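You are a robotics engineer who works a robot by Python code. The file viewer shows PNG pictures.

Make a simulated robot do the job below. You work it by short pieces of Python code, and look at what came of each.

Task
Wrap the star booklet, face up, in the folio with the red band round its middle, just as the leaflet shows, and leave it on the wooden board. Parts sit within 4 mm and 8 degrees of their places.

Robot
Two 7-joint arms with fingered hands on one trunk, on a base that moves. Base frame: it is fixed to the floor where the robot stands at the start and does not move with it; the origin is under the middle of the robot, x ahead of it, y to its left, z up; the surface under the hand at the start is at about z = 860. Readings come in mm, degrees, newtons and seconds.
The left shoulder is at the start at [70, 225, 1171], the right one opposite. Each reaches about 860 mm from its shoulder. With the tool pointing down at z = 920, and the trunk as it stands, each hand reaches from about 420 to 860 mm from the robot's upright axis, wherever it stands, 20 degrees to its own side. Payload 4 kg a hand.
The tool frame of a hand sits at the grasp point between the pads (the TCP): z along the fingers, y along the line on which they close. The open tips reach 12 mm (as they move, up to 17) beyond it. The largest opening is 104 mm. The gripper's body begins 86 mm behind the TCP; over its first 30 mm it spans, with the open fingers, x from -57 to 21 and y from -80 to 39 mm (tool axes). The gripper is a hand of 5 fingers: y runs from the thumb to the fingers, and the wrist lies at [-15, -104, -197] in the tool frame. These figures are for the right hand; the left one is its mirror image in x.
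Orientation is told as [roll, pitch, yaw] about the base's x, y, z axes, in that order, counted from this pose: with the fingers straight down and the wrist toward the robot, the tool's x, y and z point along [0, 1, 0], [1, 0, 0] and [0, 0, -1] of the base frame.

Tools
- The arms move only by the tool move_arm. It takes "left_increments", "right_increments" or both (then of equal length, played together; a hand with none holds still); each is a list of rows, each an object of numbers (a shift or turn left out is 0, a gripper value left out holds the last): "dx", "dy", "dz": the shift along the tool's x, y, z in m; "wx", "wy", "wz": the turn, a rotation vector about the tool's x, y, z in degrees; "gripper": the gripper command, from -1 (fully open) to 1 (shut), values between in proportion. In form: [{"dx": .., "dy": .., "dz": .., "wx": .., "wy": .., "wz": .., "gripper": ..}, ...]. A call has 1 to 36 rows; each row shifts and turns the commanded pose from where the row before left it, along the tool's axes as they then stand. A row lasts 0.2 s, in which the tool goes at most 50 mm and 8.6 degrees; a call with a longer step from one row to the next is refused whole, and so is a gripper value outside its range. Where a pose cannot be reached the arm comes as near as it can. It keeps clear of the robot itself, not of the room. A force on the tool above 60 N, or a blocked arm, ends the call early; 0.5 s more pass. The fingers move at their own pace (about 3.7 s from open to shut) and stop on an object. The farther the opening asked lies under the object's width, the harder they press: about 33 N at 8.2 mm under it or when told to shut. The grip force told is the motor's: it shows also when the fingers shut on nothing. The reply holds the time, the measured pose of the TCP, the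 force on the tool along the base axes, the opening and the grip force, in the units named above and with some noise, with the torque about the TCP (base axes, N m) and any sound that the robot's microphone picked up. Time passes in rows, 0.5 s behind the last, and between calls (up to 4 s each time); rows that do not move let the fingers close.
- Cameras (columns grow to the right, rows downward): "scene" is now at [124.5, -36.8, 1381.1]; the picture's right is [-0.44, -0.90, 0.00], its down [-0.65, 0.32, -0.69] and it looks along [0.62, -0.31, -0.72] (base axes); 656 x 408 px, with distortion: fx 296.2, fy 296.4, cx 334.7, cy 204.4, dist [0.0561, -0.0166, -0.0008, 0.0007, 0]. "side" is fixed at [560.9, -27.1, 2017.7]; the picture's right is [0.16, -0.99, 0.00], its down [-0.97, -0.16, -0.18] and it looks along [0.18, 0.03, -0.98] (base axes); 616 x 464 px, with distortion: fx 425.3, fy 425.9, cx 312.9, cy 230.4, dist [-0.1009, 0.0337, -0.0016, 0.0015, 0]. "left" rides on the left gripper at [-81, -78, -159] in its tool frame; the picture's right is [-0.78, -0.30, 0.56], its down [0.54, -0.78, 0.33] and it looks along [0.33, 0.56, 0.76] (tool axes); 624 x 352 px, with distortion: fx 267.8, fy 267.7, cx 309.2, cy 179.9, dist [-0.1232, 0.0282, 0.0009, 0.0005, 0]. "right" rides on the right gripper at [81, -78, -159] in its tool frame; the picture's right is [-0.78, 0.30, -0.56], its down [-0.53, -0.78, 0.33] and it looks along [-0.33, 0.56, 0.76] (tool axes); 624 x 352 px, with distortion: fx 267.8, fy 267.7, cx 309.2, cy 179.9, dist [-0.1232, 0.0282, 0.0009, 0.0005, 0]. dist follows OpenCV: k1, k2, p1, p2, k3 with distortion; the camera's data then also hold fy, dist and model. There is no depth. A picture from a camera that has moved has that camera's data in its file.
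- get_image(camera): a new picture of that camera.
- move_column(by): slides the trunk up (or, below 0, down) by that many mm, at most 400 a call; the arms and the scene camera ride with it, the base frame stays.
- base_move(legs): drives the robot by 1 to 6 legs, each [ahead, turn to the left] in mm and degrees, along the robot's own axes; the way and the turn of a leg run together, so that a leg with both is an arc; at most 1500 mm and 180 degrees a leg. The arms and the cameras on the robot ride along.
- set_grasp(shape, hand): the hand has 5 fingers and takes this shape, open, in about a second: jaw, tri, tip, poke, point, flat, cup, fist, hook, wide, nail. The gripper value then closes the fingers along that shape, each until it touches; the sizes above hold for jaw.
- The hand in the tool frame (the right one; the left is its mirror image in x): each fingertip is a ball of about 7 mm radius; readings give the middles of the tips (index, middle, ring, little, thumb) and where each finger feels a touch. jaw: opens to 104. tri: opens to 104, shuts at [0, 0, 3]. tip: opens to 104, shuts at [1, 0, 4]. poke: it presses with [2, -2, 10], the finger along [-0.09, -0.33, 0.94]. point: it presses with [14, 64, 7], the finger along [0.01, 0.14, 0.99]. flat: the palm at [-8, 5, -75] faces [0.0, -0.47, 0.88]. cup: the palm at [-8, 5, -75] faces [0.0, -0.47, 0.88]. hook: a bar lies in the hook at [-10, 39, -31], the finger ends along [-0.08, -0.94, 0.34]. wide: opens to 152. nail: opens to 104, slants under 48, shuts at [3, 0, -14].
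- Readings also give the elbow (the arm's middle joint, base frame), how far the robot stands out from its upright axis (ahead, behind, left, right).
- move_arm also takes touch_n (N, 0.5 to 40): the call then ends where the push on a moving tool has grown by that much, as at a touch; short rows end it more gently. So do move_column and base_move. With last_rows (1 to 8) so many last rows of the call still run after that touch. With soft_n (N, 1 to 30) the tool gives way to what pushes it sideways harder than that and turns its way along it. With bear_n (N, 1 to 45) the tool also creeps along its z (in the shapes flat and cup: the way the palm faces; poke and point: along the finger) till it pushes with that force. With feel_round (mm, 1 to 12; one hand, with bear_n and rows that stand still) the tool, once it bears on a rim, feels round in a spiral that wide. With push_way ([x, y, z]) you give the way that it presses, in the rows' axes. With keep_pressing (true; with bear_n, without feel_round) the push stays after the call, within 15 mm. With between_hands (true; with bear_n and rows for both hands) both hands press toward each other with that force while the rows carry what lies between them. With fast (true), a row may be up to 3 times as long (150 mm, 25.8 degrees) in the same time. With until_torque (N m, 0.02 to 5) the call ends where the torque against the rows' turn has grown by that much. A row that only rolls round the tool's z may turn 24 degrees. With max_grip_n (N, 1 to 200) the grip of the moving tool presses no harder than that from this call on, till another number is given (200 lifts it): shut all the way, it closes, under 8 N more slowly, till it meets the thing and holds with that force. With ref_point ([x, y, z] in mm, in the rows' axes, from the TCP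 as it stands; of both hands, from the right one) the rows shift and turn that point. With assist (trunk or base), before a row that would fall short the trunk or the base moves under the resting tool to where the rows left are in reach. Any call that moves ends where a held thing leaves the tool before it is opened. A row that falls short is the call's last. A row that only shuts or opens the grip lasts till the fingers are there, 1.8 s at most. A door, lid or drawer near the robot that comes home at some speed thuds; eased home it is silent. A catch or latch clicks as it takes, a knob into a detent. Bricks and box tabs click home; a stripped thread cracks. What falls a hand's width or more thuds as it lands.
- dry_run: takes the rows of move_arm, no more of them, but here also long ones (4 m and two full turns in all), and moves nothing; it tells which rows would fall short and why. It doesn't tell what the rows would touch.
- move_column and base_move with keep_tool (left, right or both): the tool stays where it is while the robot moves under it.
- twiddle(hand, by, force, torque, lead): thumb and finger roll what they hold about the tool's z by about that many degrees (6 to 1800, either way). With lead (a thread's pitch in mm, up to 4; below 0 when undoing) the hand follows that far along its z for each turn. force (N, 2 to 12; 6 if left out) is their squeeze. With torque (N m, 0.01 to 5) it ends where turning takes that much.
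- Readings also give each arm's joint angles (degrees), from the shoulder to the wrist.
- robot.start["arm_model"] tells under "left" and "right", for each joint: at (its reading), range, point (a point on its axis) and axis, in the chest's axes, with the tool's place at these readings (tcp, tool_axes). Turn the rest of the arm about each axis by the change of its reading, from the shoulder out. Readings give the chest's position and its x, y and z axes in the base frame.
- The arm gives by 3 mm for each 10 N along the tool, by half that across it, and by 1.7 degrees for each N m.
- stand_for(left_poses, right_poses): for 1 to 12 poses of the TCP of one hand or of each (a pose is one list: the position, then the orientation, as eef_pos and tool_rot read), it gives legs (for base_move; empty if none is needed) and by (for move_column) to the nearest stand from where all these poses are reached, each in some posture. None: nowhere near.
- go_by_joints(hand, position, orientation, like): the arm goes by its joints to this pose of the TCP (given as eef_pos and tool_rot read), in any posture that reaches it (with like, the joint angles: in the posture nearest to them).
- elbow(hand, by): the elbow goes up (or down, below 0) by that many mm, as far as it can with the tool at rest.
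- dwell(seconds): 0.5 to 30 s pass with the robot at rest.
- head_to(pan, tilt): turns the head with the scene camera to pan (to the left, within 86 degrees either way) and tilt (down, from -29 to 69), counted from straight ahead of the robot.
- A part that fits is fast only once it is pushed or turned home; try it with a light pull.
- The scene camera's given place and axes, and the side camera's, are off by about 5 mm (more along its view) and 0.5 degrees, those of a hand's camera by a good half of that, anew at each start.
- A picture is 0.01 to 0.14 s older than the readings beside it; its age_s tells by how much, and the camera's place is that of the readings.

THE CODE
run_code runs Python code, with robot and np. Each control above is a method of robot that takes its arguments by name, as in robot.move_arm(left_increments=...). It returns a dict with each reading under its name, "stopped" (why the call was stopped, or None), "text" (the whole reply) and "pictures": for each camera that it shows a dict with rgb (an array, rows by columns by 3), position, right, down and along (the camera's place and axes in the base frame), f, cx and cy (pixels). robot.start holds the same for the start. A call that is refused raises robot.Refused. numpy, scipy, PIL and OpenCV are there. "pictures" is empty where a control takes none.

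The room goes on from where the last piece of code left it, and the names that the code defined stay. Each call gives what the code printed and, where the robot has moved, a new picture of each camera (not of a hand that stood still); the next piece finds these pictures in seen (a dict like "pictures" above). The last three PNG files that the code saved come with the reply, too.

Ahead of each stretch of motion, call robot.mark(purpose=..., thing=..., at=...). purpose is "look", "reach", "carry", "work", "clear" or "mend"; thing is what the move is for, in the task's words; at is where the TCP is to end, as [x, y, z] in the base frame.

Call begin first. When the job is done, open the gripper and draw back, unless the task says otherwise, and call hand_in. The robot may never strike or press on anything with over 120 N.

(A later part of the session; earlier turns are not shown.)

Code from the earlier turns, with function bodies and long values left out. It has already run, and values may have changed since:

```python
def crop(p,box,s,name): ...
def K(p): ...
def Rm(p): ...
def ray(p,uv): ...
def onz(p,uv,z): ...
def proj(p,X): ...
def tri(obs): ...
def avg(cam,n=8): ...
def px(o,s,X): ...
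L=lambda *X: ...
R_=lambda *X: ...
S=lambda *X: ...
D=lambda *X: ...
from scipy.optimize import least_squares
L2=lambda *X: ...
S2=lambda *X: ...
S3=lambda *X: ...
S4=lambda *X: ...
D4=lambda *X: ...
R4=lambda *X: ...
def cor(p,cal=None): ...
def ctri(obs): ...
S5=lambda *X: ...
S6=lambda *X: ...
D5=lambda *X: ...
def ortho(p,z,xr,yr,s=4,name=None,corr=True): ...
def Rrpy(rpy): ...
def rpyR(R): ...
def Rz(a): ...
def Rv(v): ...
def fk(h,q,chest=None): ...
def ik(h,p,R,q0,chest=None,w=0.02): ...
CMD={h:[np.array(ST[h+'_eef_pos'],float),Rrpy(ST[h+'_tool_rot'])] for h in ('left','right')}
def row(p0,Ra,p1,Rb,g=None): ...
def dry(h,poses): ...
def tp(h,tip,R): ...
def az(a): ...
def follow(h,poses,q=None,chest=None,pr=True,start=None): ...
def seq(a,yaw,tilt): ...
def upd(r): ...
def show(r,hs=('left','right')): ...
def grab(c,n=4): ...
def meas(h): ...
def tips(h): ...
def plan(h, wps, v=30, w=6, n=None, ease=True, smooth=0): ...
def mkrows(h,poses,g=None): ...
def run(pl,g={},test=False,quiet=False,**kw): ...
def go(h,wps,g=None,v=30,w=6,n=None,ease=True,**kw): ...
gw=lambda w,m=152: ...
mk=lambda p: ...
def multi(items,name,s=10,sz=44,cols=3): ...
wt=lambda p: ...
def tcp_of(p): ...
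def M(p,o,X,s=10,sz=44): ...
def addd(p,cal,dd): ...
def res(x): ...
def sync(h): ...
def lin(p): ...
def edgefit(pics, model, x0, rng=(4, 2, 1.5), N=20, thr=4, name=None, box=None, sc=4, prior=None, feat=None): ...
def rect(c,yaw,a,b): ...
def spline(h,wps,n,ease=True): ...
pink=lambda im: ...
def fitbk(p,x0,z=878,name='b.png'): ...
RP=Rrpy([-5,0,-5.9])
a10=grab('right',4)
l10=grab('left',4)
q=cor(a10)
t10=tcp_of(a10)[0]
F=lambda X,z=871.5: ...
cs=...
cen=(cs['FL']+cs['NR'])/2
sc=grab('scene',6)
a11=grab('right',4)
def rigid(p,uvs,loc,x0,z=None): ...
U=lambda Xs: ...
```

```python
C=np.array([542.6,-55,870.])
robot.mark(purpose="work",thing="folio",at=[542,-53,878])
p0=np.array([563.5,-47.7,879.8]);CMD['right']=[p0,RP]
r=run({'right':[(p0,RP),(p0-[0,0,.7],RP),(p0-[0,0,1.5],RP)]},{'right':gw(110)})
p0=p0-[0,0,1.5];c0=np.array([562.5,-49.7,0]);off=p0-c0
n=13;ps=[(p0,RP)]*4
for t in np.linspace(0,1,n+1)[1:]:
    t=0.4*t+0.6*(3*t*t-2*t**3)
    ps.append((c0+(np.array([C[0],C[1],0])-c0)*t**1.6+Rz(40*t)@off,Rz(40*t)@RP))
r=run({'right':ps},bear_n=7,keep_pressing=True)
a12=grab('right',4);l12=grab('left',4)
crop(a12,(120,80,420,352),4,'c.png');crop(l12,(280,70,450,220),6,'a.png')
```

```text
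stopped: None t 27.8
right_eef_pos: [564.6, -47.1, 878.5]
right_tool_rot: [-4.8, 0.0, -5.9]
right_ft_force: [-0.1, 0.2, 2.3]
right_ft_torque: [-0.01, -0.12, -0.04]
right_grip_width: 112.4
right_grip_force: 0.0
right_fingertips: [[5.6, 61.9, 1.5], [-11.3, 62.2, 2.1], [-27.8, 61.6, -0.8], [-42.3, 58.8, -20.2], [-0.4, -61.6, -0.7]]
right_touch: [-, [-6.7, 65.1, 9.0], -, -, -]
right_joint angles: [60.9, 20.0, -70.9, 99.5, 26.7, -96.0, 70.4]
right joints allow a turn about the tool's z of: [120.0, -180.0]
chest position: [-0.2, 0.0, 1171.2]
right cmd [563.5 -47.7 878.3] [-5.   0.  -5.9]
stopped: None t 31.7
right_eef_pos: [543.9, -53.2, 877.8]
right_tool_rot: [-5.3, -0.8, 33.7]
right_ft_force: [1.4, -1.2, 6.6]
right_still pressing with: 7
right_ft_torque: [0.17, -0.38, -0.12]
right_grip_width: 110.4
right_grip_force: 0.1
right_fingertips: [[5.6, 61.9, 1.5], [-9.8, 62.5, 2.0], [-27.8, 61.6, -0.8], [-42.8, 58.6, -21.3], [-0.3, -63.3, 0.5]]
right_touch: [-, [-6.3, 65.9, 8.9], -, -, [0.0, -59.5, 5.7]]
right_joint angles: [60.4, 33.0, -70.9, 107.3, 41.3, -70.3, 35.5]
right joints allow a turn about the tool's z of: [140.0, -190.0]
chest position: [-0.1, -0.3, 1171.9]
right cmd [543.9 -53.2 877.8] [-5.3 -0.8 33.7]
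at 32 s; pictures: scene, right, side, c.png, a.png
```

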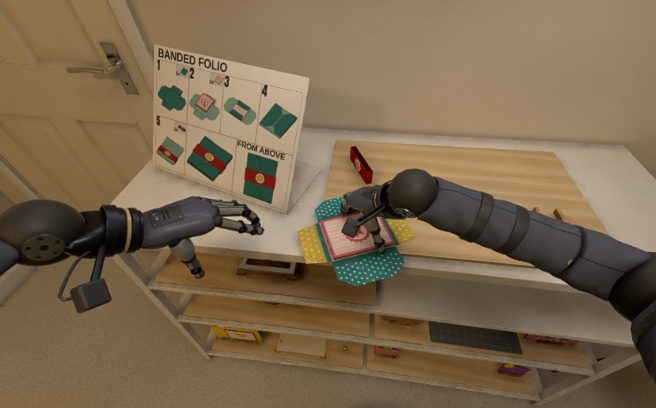

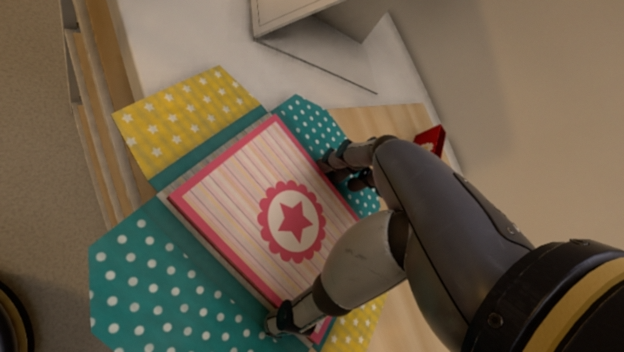

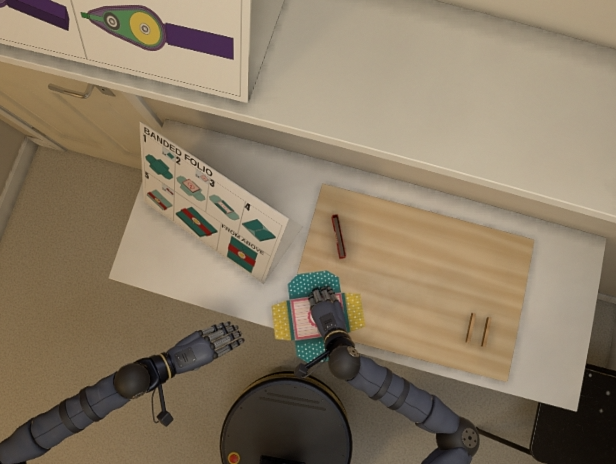

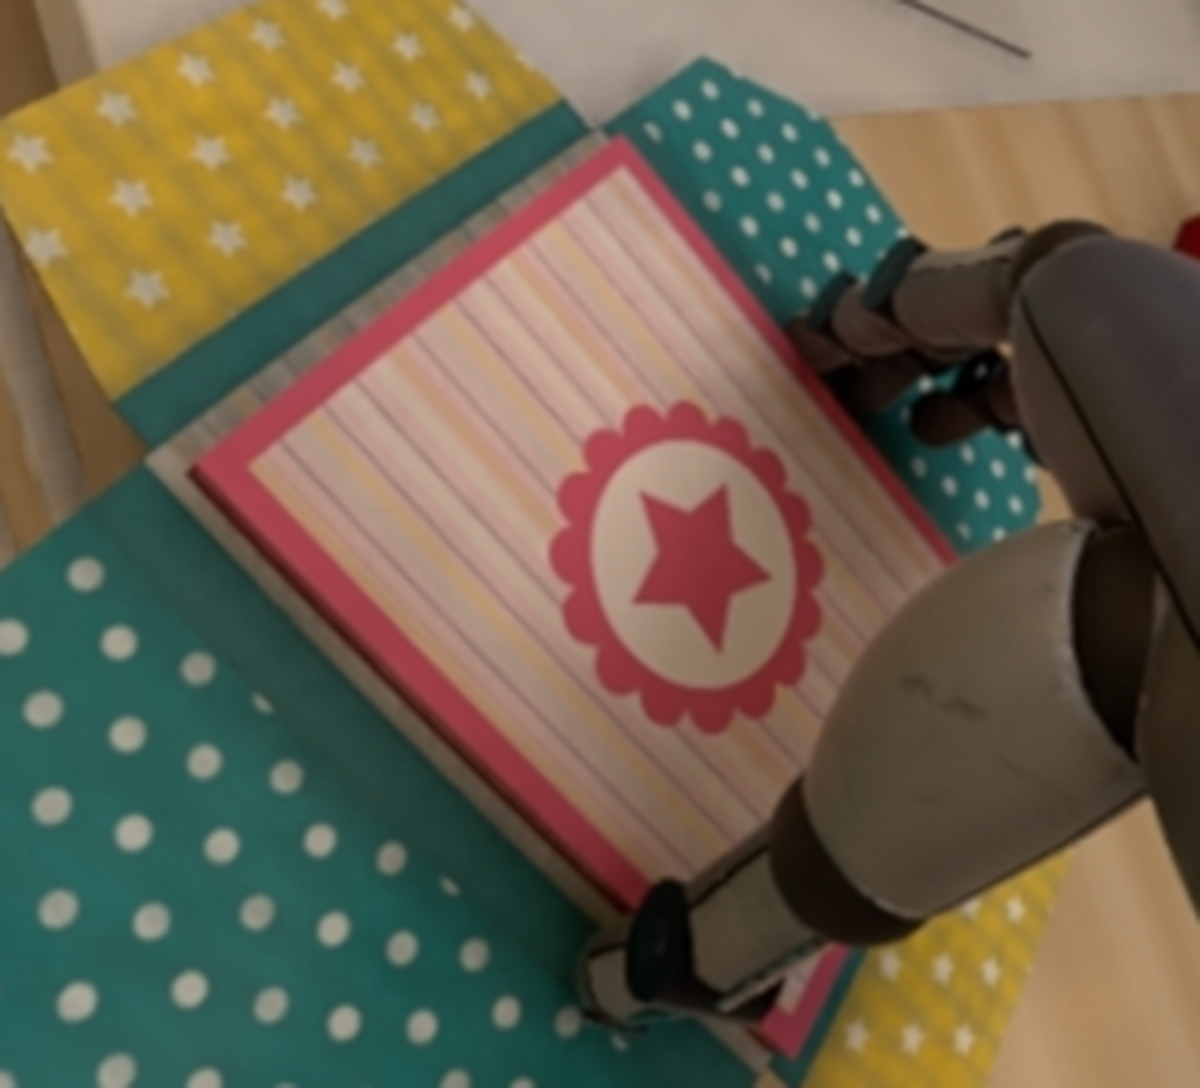

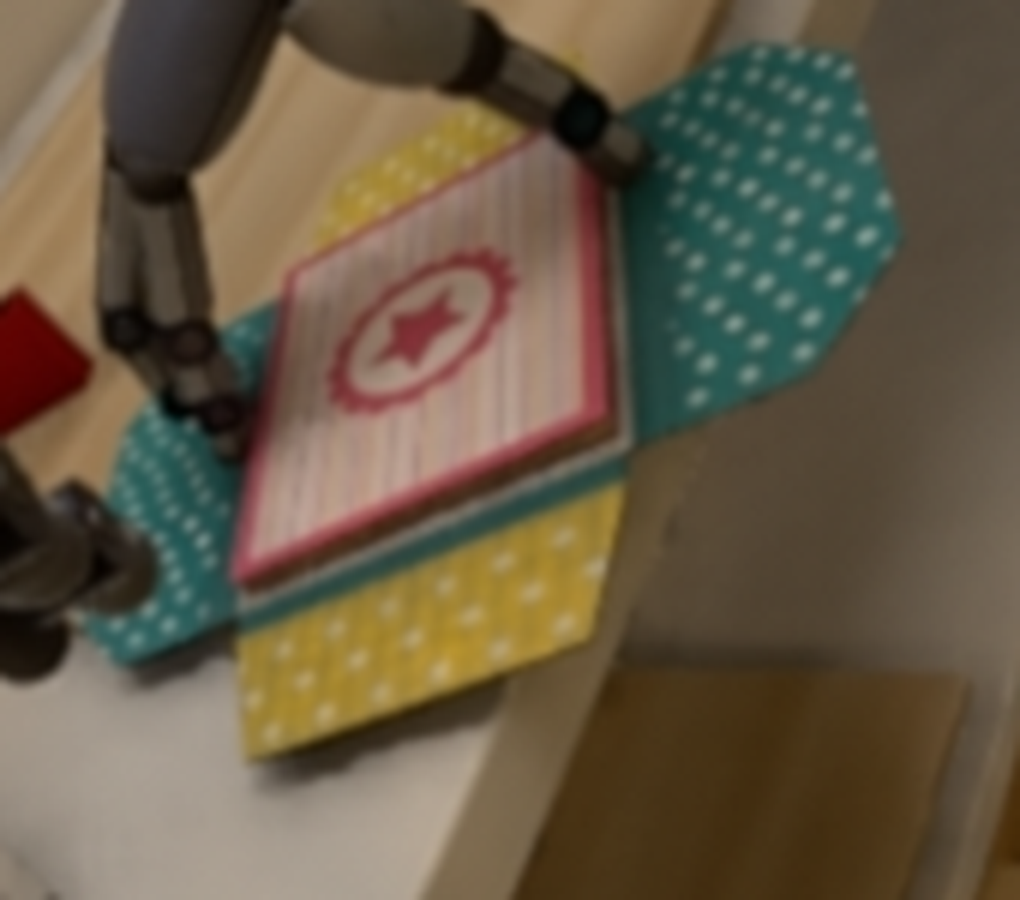

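```python
print(tcp_of(a12)[0])
f12=rigid(a12,U([(598,124),(143,461),(771,1068)])+[np.array([220,65.]),np.array([111,114.5])],[(54.5,70,0),(-54.5,70,0),(-54.5,-70,0),(43.3,120.3,0),(-43.3,120.3,0)],[535,-40,15,872]);print(f12)
print(rigid(a12,U([(622,133),(192,466),(797,1061)]),[(52,66.5,0),(-52,66.5,0),(-52,-66.5,0)],[535,-40,15,880]))
UL=lambda Xs:[px((280,70),6,X) for X in Xs]
print(rigid(l12,UL([(236,612),(635,447),(247,765),(590,640)]),[(54.5,70,0),(-54.5,70,0),(43.3,120.3,0),(-43.3,120.3,0)],[535,-40,15,872]))
print(rigid(l12,UL([(234,588),(611,416),(287,272)]),[(52,66.5,0),(-52,66.5,0),(52,-66.5,0)],[535,-40,15,880]))
ub=az(-5.9);vb=az(84.1);B0=np.array([506,48,0])
def brd(P_): d=np.array(P_,float)-B0;return np.round([d@ub,d@vb],1)
x=f12[0]
for l in [(0,0),(-43.3,120.3),(-30,114),(-54.5,70),(54.5,70)]:
    W=Rz(x[2])@[l[0],l[1],0]+[x[0],x[1],0];print(l,W,brd(W))
for uv in [(117,30),(134,100)]: print('table edge',brd(onz(cor(a12),uv,866)))
for X in [(515,680),(420,895)]: print('table edge L',brd(onz(cor(l12),px((280,70),6,X),864)))
crop(a12,(40,0,240,180),5,'c.png')
```

```text
[543.93 -53.91 879.33]
(array([537.5 , -40.22,  17.46, 873.29]), np.float64(1.68))
(array([537.06, -41.65,  17.68, 880.85]), np.float64(0.17))
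(array([534.85, -35.23,  16.82, 873.6 ]), np.float64(0.52))
(array([536.06, -36.07,  17.8 , 879.64]), np.float64(0.38))
(0, 0) [537.5  -40.22   0.  ] [ 40.4 -84.5]
(-43.3, 120.3) [460.1   61.54   0.  ] [-47.1   8.8]
(-30, 114) [474.68  59.53   0.  ] [-32.3   8.2]
(-54.5, 70) [464.51  10.2    0.  ] [-37.4 -41.9]
(54.5, 70) [568.49  42.91   0.  ] [62.7  1.4]
table edge [-28.9  73.8]
table edge [-31.1  20.9]
table edge L [-25.8  17.8]
table edge L [-26.   69.8]
at 32 s; pictures: c.png
```

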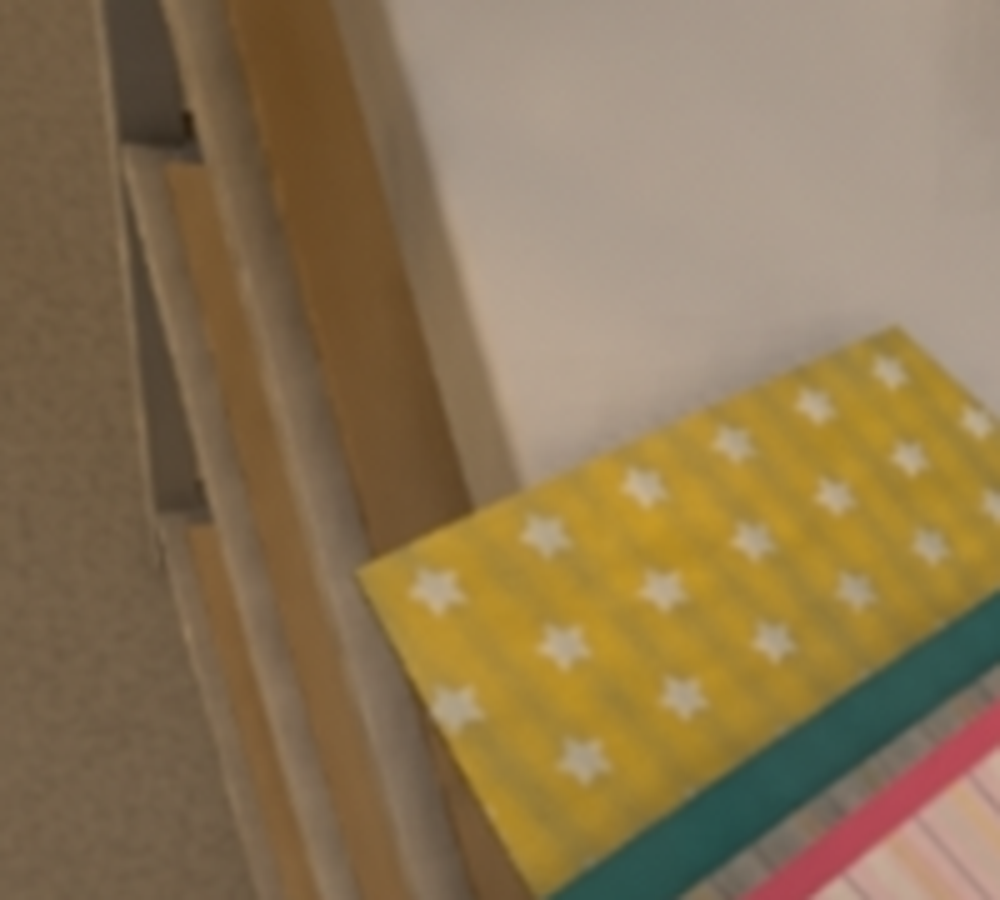

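```python
robot.mark(purpose="reach",thing="folio's left small flap",at=[440,125,850])
r=upd(robot.set_grasp(shape='point',hand='left'));show(r)
l13=grab('left',3);sc=grab('scene',3)
crop(sc,(130,170,340,320),5,'a.png');crop(l13,(150,70,450,352),3,'b.png')
```

```text
stopped: None t 33.3
left_eef_pos: [426.0, 185.6, 966.6]
left_tool_rot: [-0.2, -19.9, -54.7]
left_ft_force: [-0.3, -0.5, 0.4]
left_ft_torque: [-0.02, -0.05, 0.02]
left_grip_width: 0.0
left_grip_force: 0.0
left_fingertips: [[-14.1, 64.8, -1.7], [8.7, -7.5, -55.0], [24.6, -11.3, -56.9], [37.1, -9.8, -61.4], [-18.5, 32.1, -25.2]]
left_joint angles: [76.0, 83.0, -87.3, 132.1, 91.1, -26.5, -11.6]
right_eef_pos: [543.7, -52.8, 877.8]
right_tool_rot: [-5.2, -1.1, 34.1]
right_ft_force: [1.4, -0.2, 7.3]
right_still pressing with: 7
right_ft_torque: [0.17, -0.43, -0.08]
right_grip_width: 112.8
right_grip_force: 0.0
right_fingertips: [[6.2, 60.5, 0.8], [-11.2, 61.7, 2.9], [-27.8, 61.6, -0.8], [-42.9, 59.2, -20.7], [0.8, -63.2, -1.3]]
right_touch: [-, [-7.7, 65.3, 10.3], -, -, [-1.1, -59.3, 2.6]]
right_joint angles: [60.3, 33.1, -70.9, 107.4, 41.3, -70.0, 35.3]
chest position: [-0.2, -0.3, 1171.9]
at 33 s; pictures: scene, left, side, a.png, b.png
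```

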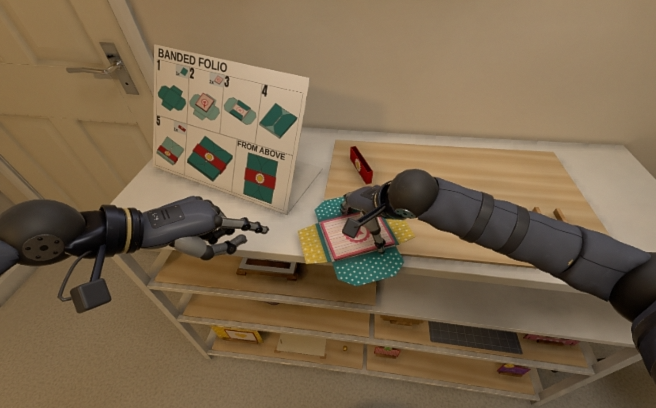

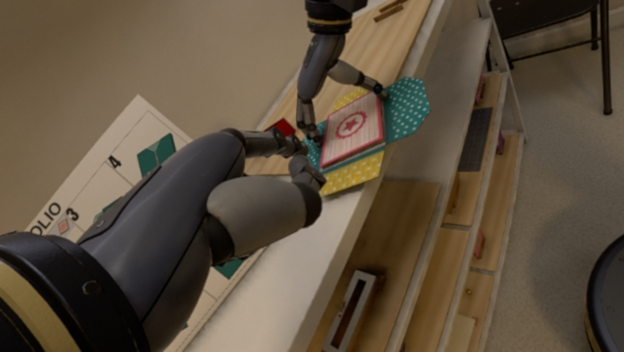

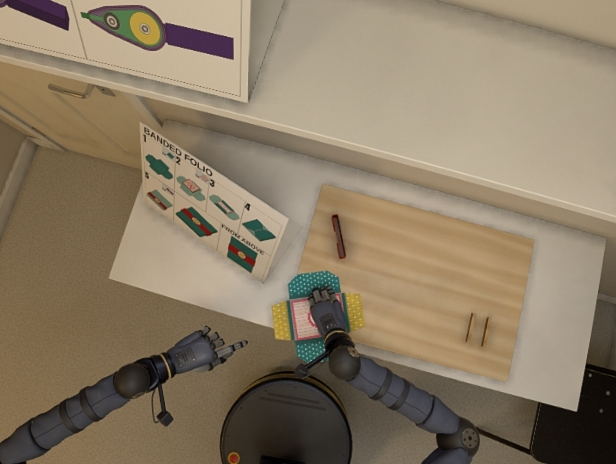

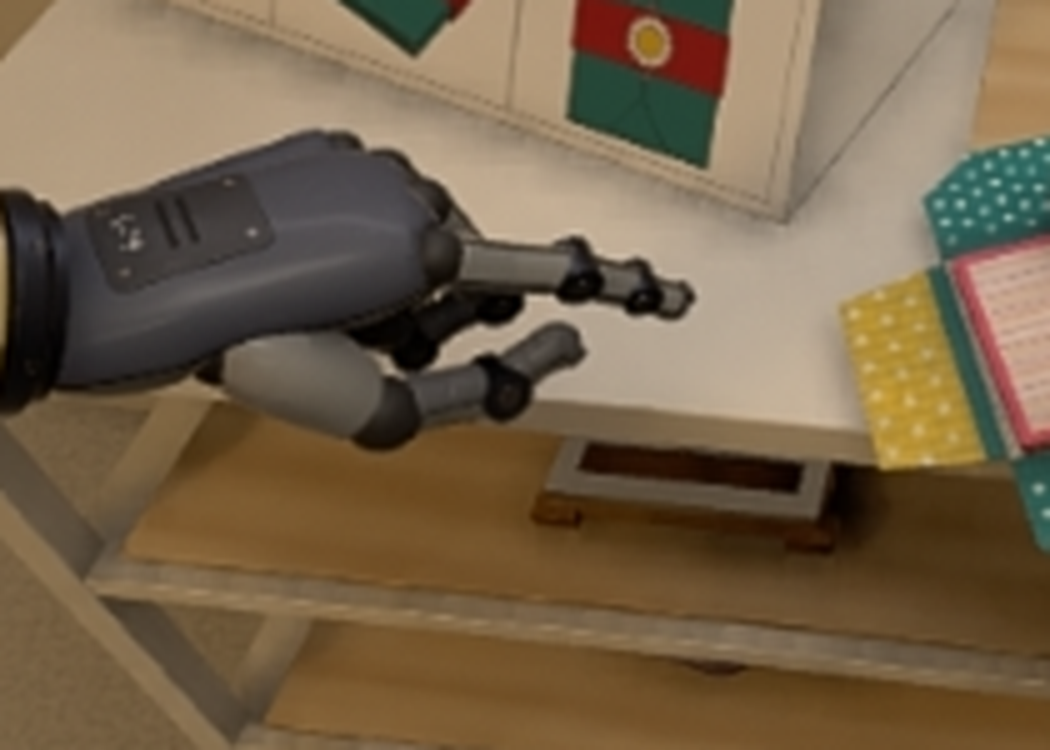

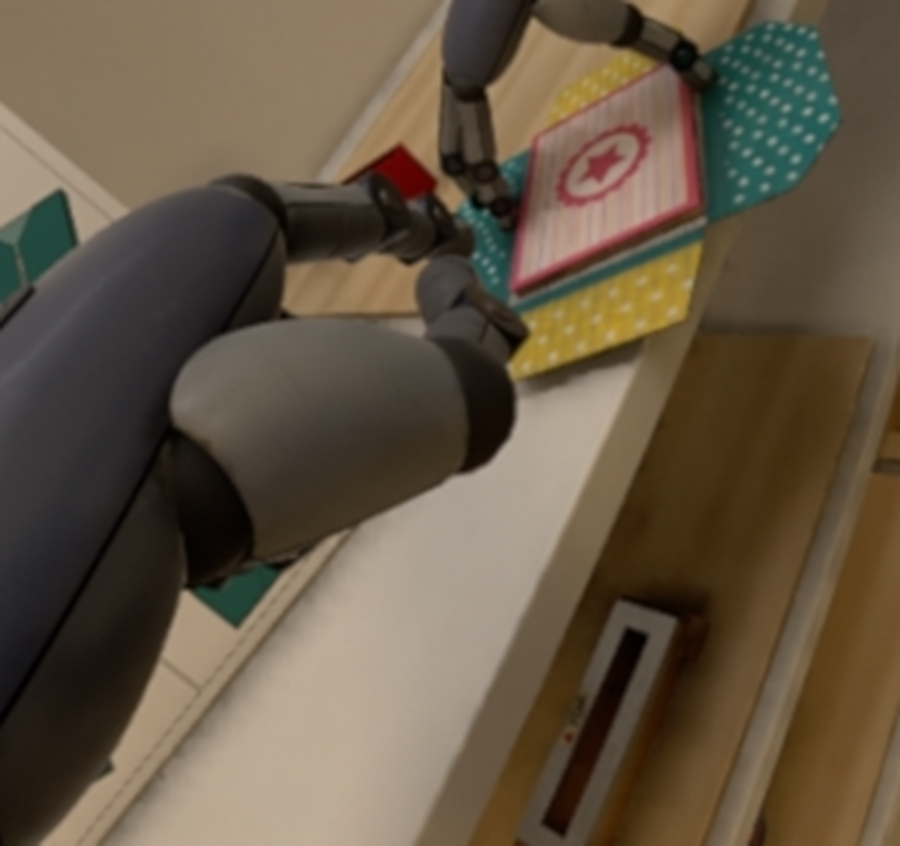

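```python
sd=grab('side',4);crop(sd,(160,315,260,395),10,'a.png')
pL,RL=tcp_of(l13)
SS=lambda *X:(sc,px((130,170),5,X));LL=lambda *X:(l13,px((150,70),3,X))
J={'itip':[SS(672,302),LL(452,238)],'iDIP':[SS(642,287),LL(428,228)],'iPIP':[SS(578,268),LL(388,213)],'iMCP':[SS(437,252),LL(240,215)],
'ttip':[SS(560,345),LL(447,288)],'tIP':[SS(505,387),LL(478,335)],'tMCP':[SS(385,413),LL(452,402)]}
for k,o in J.items():
    X,e=ctri(o);print(k,RL.T@(X-pL),e)
pd=lambda X:(proj(cor(sd),X)[0]+.5-[160,315])*10
print({k:pd(ctri(o)[0]).round() for k,o in J.items()})
```

```text
itip [-15.67  66.68  -1.18] [array([-0.2, -0.5]), array([1., 0.])]
iDIP [-15.01  62.98 -14.53] [array([0. , 0.1]), array([-0.2, -0. ])]
iPIP [-15.54  53.05 -38.17] [array([0.6, 1.2]), array([-3.1, -0.1])]
iMCP [-11.44  29.49 -79.48] [array([-0.2, -0.2]), array([ 0.8, -0. ])]
ttip [-20.    33.17 -24.22] [array([-0.3, -0.6]), array([1.6, 0. ])]
tIP [-25.09  13.47 -29.66] [array([-0.1, -0.4]), array([1.1, 0. ])]
tMCP [-27.11 -12.94 -54.92] [array([-0.1, -0.1]), array([0.4, 0. ])]
{'itip': array([845., 276.]), 'iDIP': array([806., 292.]), 'iPIP': array([725., 333.]), 'iMCP': array([546., 398.]), 'ttip': array([696., 368.]), 'tIP': array([628., 425.]), 'tMCP': array([489., 502.])}
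at 33 s; pictures: a.png
```

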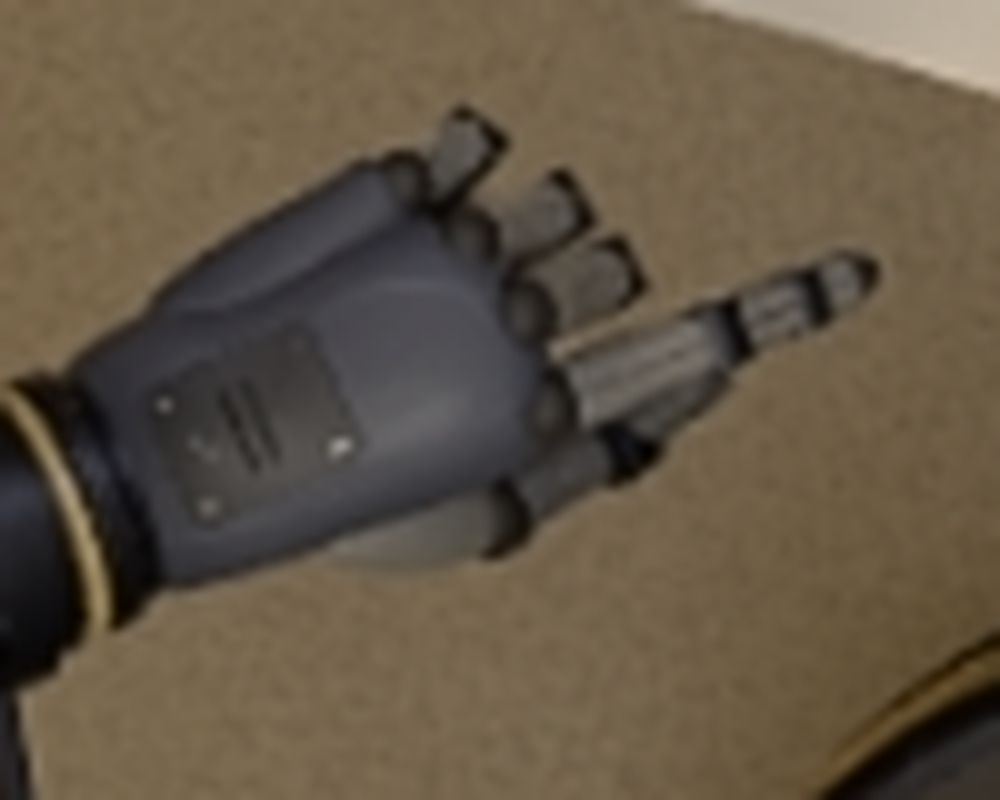

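```python
TIP={'left':np.array([-14.1,64.8,-1.7]),'right':np.array([14.1,64.8,-1.7])}
robot.mark(purpose="work",thing="folio",at=[532,-60,878])
p0,Rr=CMD['right']
r=run({'right':[(p0+np.array([-11.5,-7,0])*t,Rr) for t in (.15,.5,.85,1)]},bear_n=8,keep_pressing=True)
FO=np.array([524.5,-43.5,17.2]);ZF=869.5
def fl(a,r_,s_,z):
    # point by flap: a = flap's azimuth relative to the folio's yaw, r outward, s to the left of outward
    A=FO[2]+a;return np.array([FO[0],FO[1],ZF+z])+r_*az(A)+s_*az(A+90)
RL1=Rrpy([4,-20,-55])
robot.mark(purpose="reach",thing="folio's left small flap",at=[float(a) for a in tp('left',fl(90,134,27,-14),RL1)[0]])
pl=spline('left',[tp('left',fl(90,142,32,25),RL1),tp('left',fl(90,135,29,-2),RL1)],8)
print(brd(fl(90,121,27,0)))
if run({'left':pl},test=True): r=run({'left':pl})
print(tips('left')[0])
a14=grab('right',4);l14=grab('left',4)
crop(a14,(40,0,420,352),3,'c.png');crop(l14,(240,70,450,260),5,'a.png')
```

```text
stopped: None t 34.6
right_eef_pos: [530.5, -58.9, 877.2]
right_tool_rot: [-5.1, -0.7, 34.1]
right_ft_force: [0.6, 1.2, 7.1]
right_still pressing with: 8
right_ft_torque: [0.19, -0.38, 0.01]
right_grip_width: 111.2
right_grip_force: 5.2
right_fingertips: [[6.4, 62.5, 1.0], [-11.5, 63.0, 2.5], [-27.9, 56.3, 1.0], [-42.8, 55.8, -17.9], [0.3, -60.0, -0.1]]
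right_touch: [[7.4, 56.5, 1.1], [-7.0, 66.1, 9.4], -, -, [-0.7, -55.5, 2.9]]
right_joint angles: [59.7, 34.8, -70.8, 110.1, 41.4, -70.7, 35.9]
right joints allow a turn about the tool's z of: [130.0, -190.0]
chest position: [-0.1, -0.0, 1171.9]
right cmd [530.5 -58.9 877.2] [-5.1 -0.7 34.1]
[-44.5  11.6]
every row is in reach
stopped: None t 37.5
left_eef_pos: [433.1, 135.1, 846.5]
left_tool_rot: [3.5, -19.9, -55.0]
left_ft_force: [-0.2, -0.4, -0.3]
left_ft_torque: [-0.01, -0.04, 0.0]
left_grip_width: 0.0
left_grip_force: 0.0
left_fingertips: [[-13.4, 63.4, -0.1], [9.3, -6.9, -57.4], [24.7, -10.6, -63.0], [37.0, -9.0, -66.8], [-17.7, 30.5, -27.5]]
left_joint angles: [53.6, 68.1, -85.8, 126.0, 36.0, -19.6, 25.2]
left joints allow a turn about the tool's z of: [10.0, -110.0]
chest position: [-0.4, -0.2, 1171.9]
left cmd [433.71 134.7  844.67] [  4. -20. -55.]
[456.47  78.39 867.4 ]
at 38 s; pictures: scene, right, left, side, c.png, a.png
```

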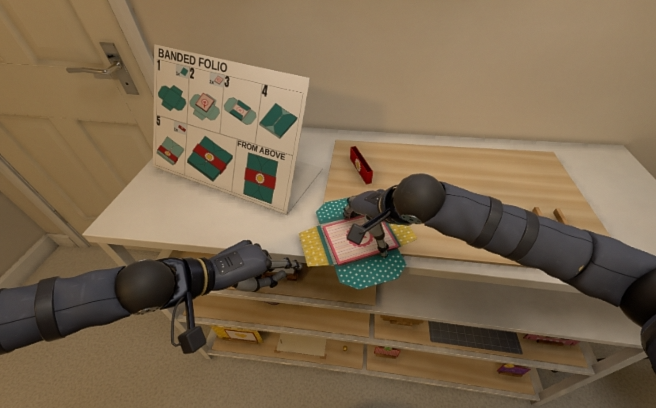

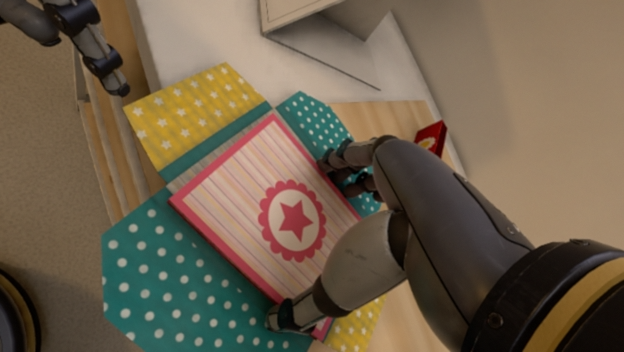

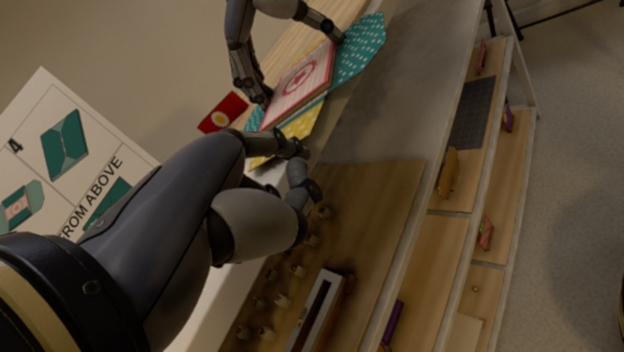

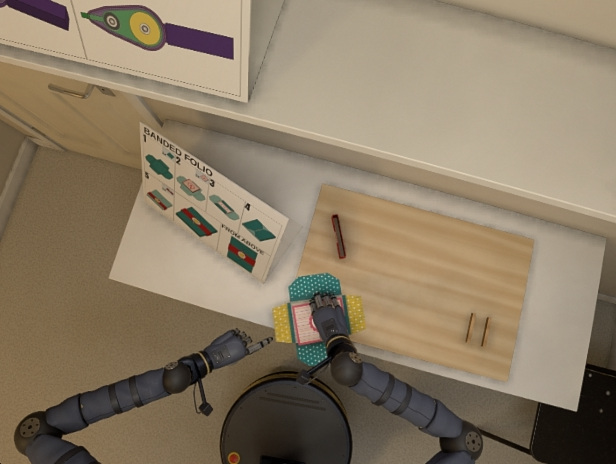

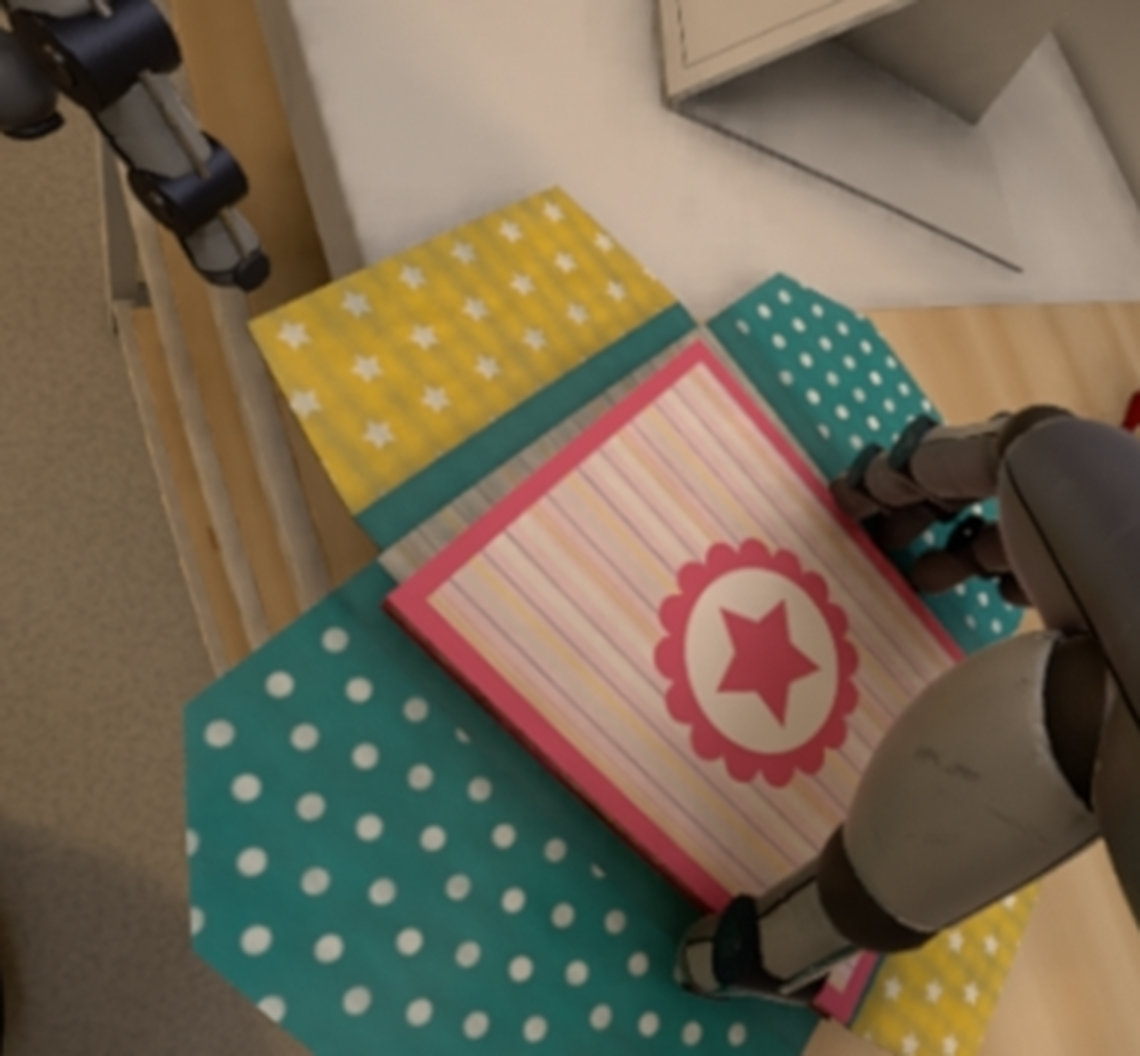

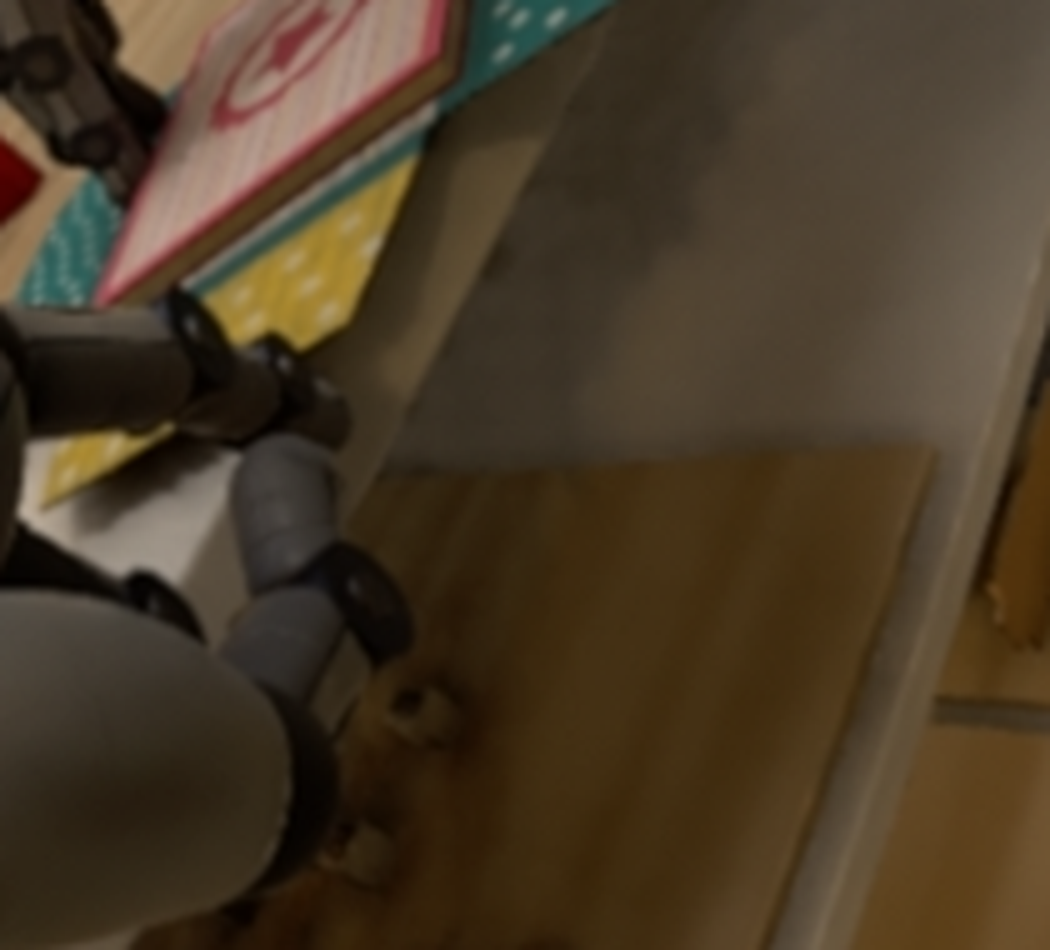

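```python
U3=lambda Xs:[px((40,0),3,X) for X in Xs]
print(tcp_of(a14)[0])
print(rigid(a14,U3([(703,324),(376,558),(556,183),(246,324),(778,271),(183,709)]),[(54.5,70,0),(-54.5,70,0),(43.3,120.3,0),(-43.3,120.3,0),(95,70,0),(-95,70,0)],[535,-40,15,872]))
print(rigid(a14,U3([(703,324),(376,558),(778,271),(822,1020)]),[(54.5,70,0),(-54.5,70,0),(95,70,0),(-54.5,-70,0)],[535,-40,15,872]))
print(rigid(a14,U3([(700,335),(385,599),(848,1024)]),[(52,66.5,0),(-52,66.5,0),(-52,-66.5,0)],[535,-40,15,880]))
sc=grab('scene',6);sd=grab('side',6)
crop(a14,(150,90,370,352),4,'c.png');crop(l14,(230,0,400,170),6,'a.png');crop(sc,(280,190,430,300),8,'b.png')
print(proj(cor(a14),tips('left')[0]),px((40,0),3,(222,250)))
```

```text
[532.2  -59.6  879.83]
(array([531.5 , -43.5 ,  17.53, 874.14]), np.float64(0.68))
(array([531.19, -43.52,  17.15, 873.48]), np.float64(0.53))
(array([526.35, -46.65,  20.  , 881.29]), np.float64(0.19))
[[112.86  83.37]] [113.5   82.83]
at 38 s; pictures: c.png, a.png, b.png
```

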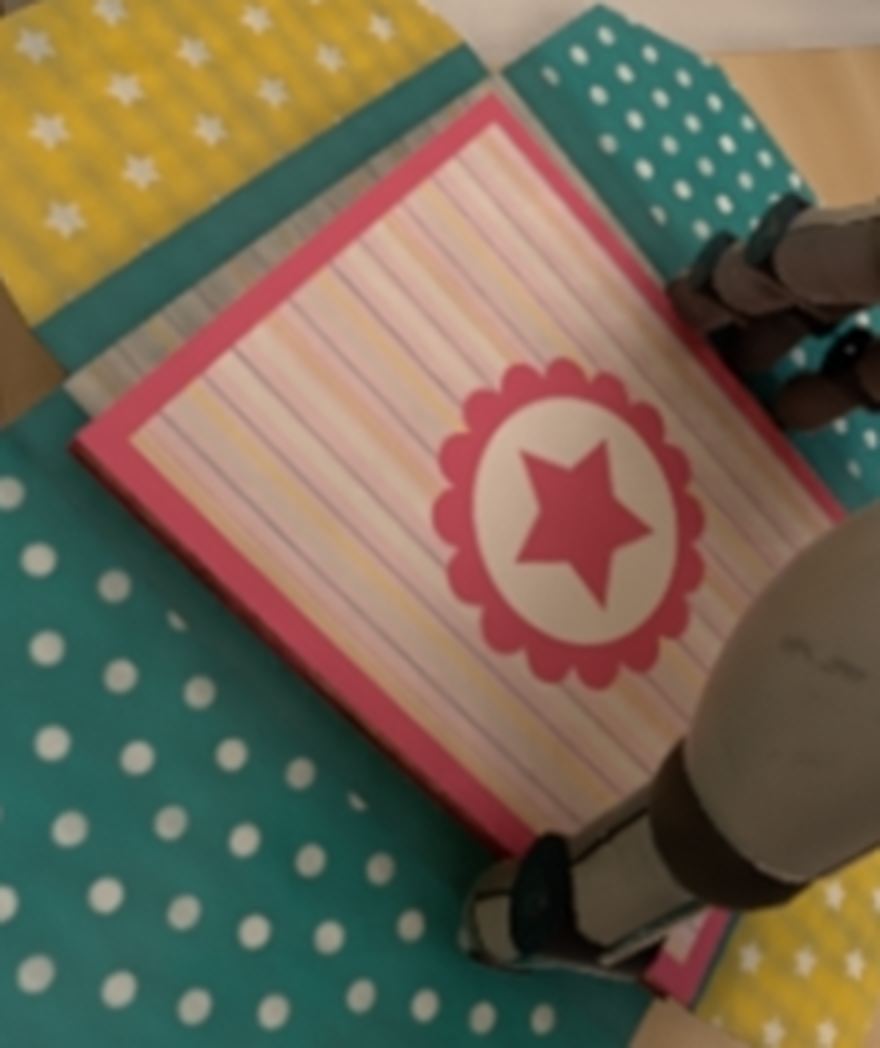

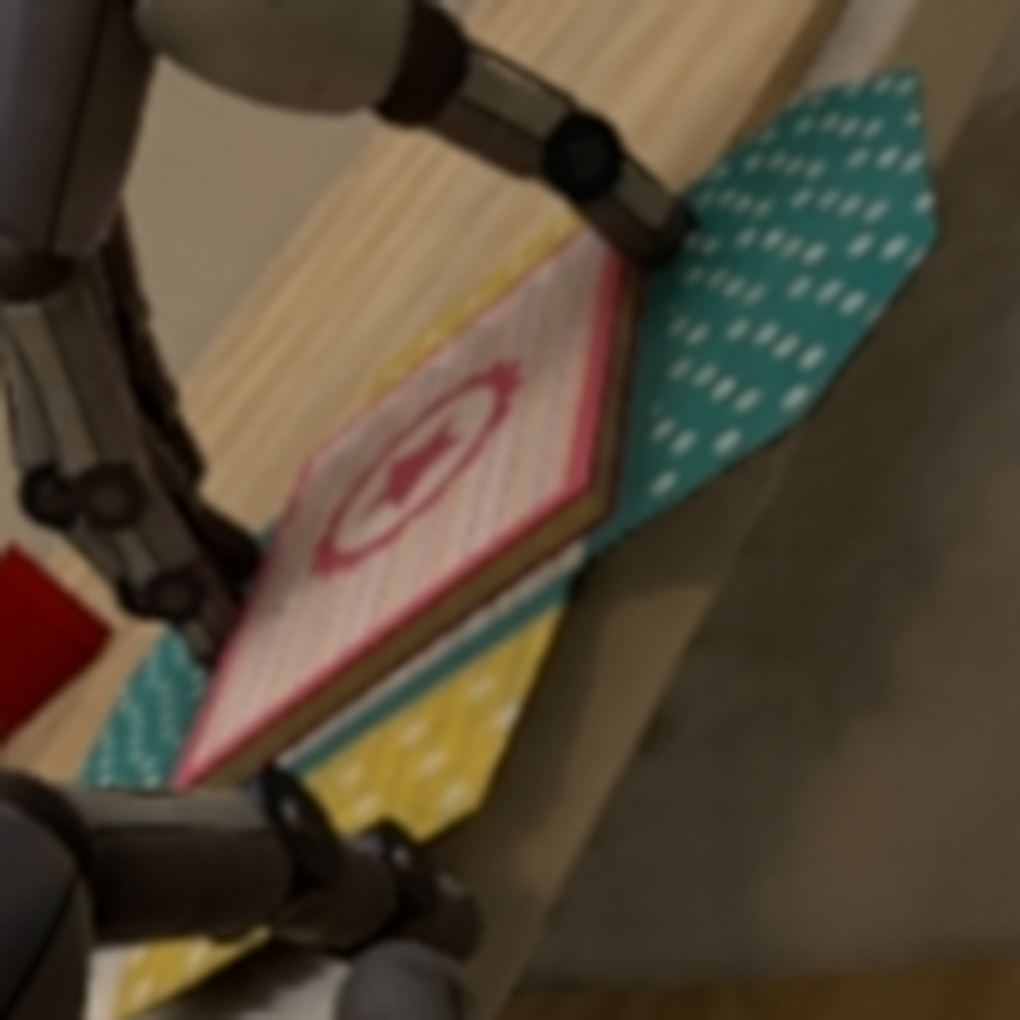

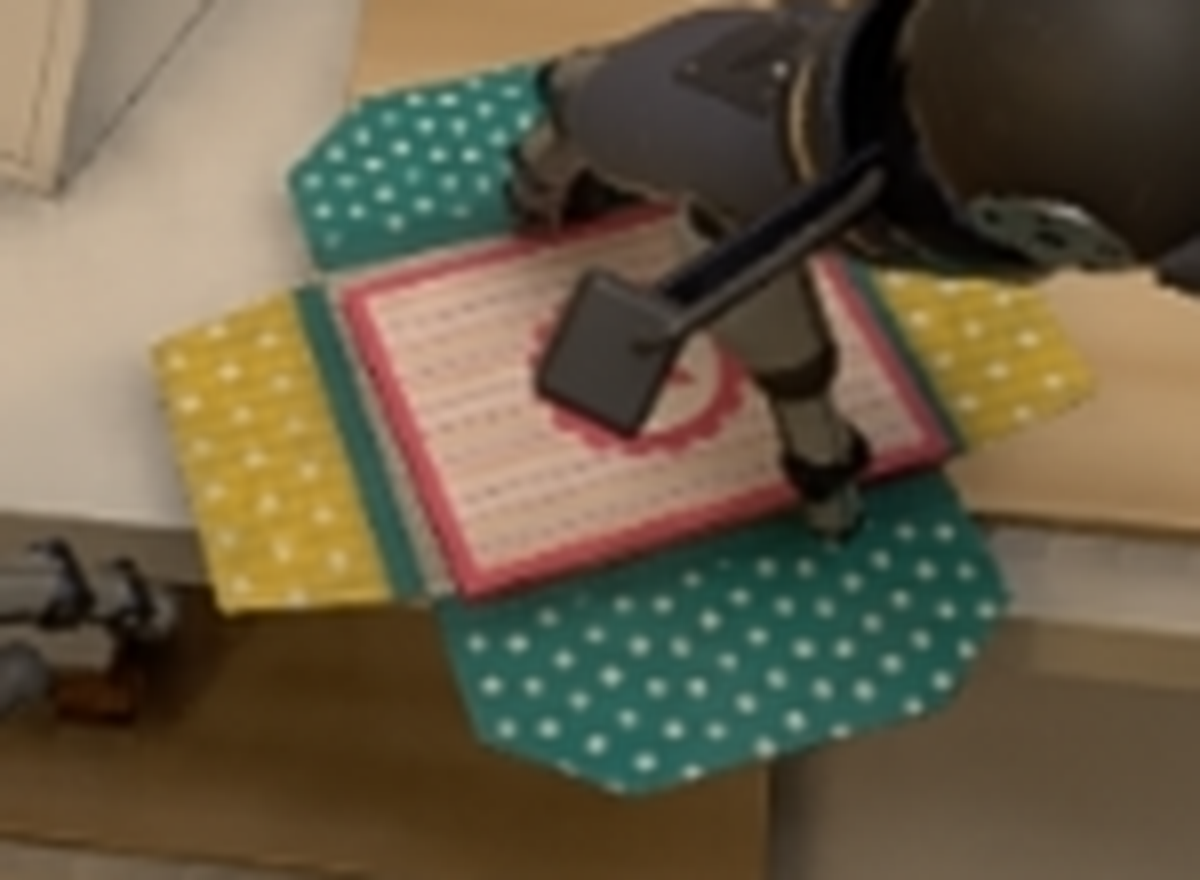

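```python
robot.mark(purpose="mend",thing="star booklet",at=[535,-56,878])
p0,Rr=CMD['right']
bc=np.array([526.35-1.7,-46.65+.7,0]);d=np.array([5,3.1,0])
p1=bc+d+Rz(-2.7)@(p0-bc);R1=Rz(-2.7)@Rr
r=run({'right':[(p0+[0,0,4],Rr),(p0+[0,0,8],Rr),((p0+p1)/2+[0,0,8.5],Rz(-1.35)@Rr),(p1+[0,0,8.5],R1),(p1+[0,0,7],R1)]})
a15=grab('right',4)
crop(a15,(40,0,420,352),3,'c.png')
```

```text
stopped: None t 38.8
right_eef_pos: [534.3, -56.9, 883.0]
right_tool_rot: [-5.0, -0.2, 31.5]
right_ft_force: [0.5, -0.2, 2.9]
right_ft_torque: [-0.01, 0.02, -0.02]
right_grip_width: 100.8
right_grip_force: 0.7
right_fingertips: [[6.0, 55.4, 3.5], [-10.6, 55.9, 4.0], [-28.3, 52.6, -0.3], [-43.3, 52.4, -16.7], [-0.5, -62.3, 0.8]]
right_touch: [[7.0, 52.0, 5.4], -, -, -, [-0.9, -57.7, 5.1]]
right_joint angles: [60.1, 33.6, -70.4, 109.7, 40.7, -73.0, 38.4]
right joints allow a turn about the tool's z of: [130.0, -200.0]
chest position: [0.2, -0.2, 1172.0]
right cmd [534.88 -56.06 884.2 ] [-5.1 -0.7 31.4]
at 39 s; pictures: scene, right, side, c.png
```

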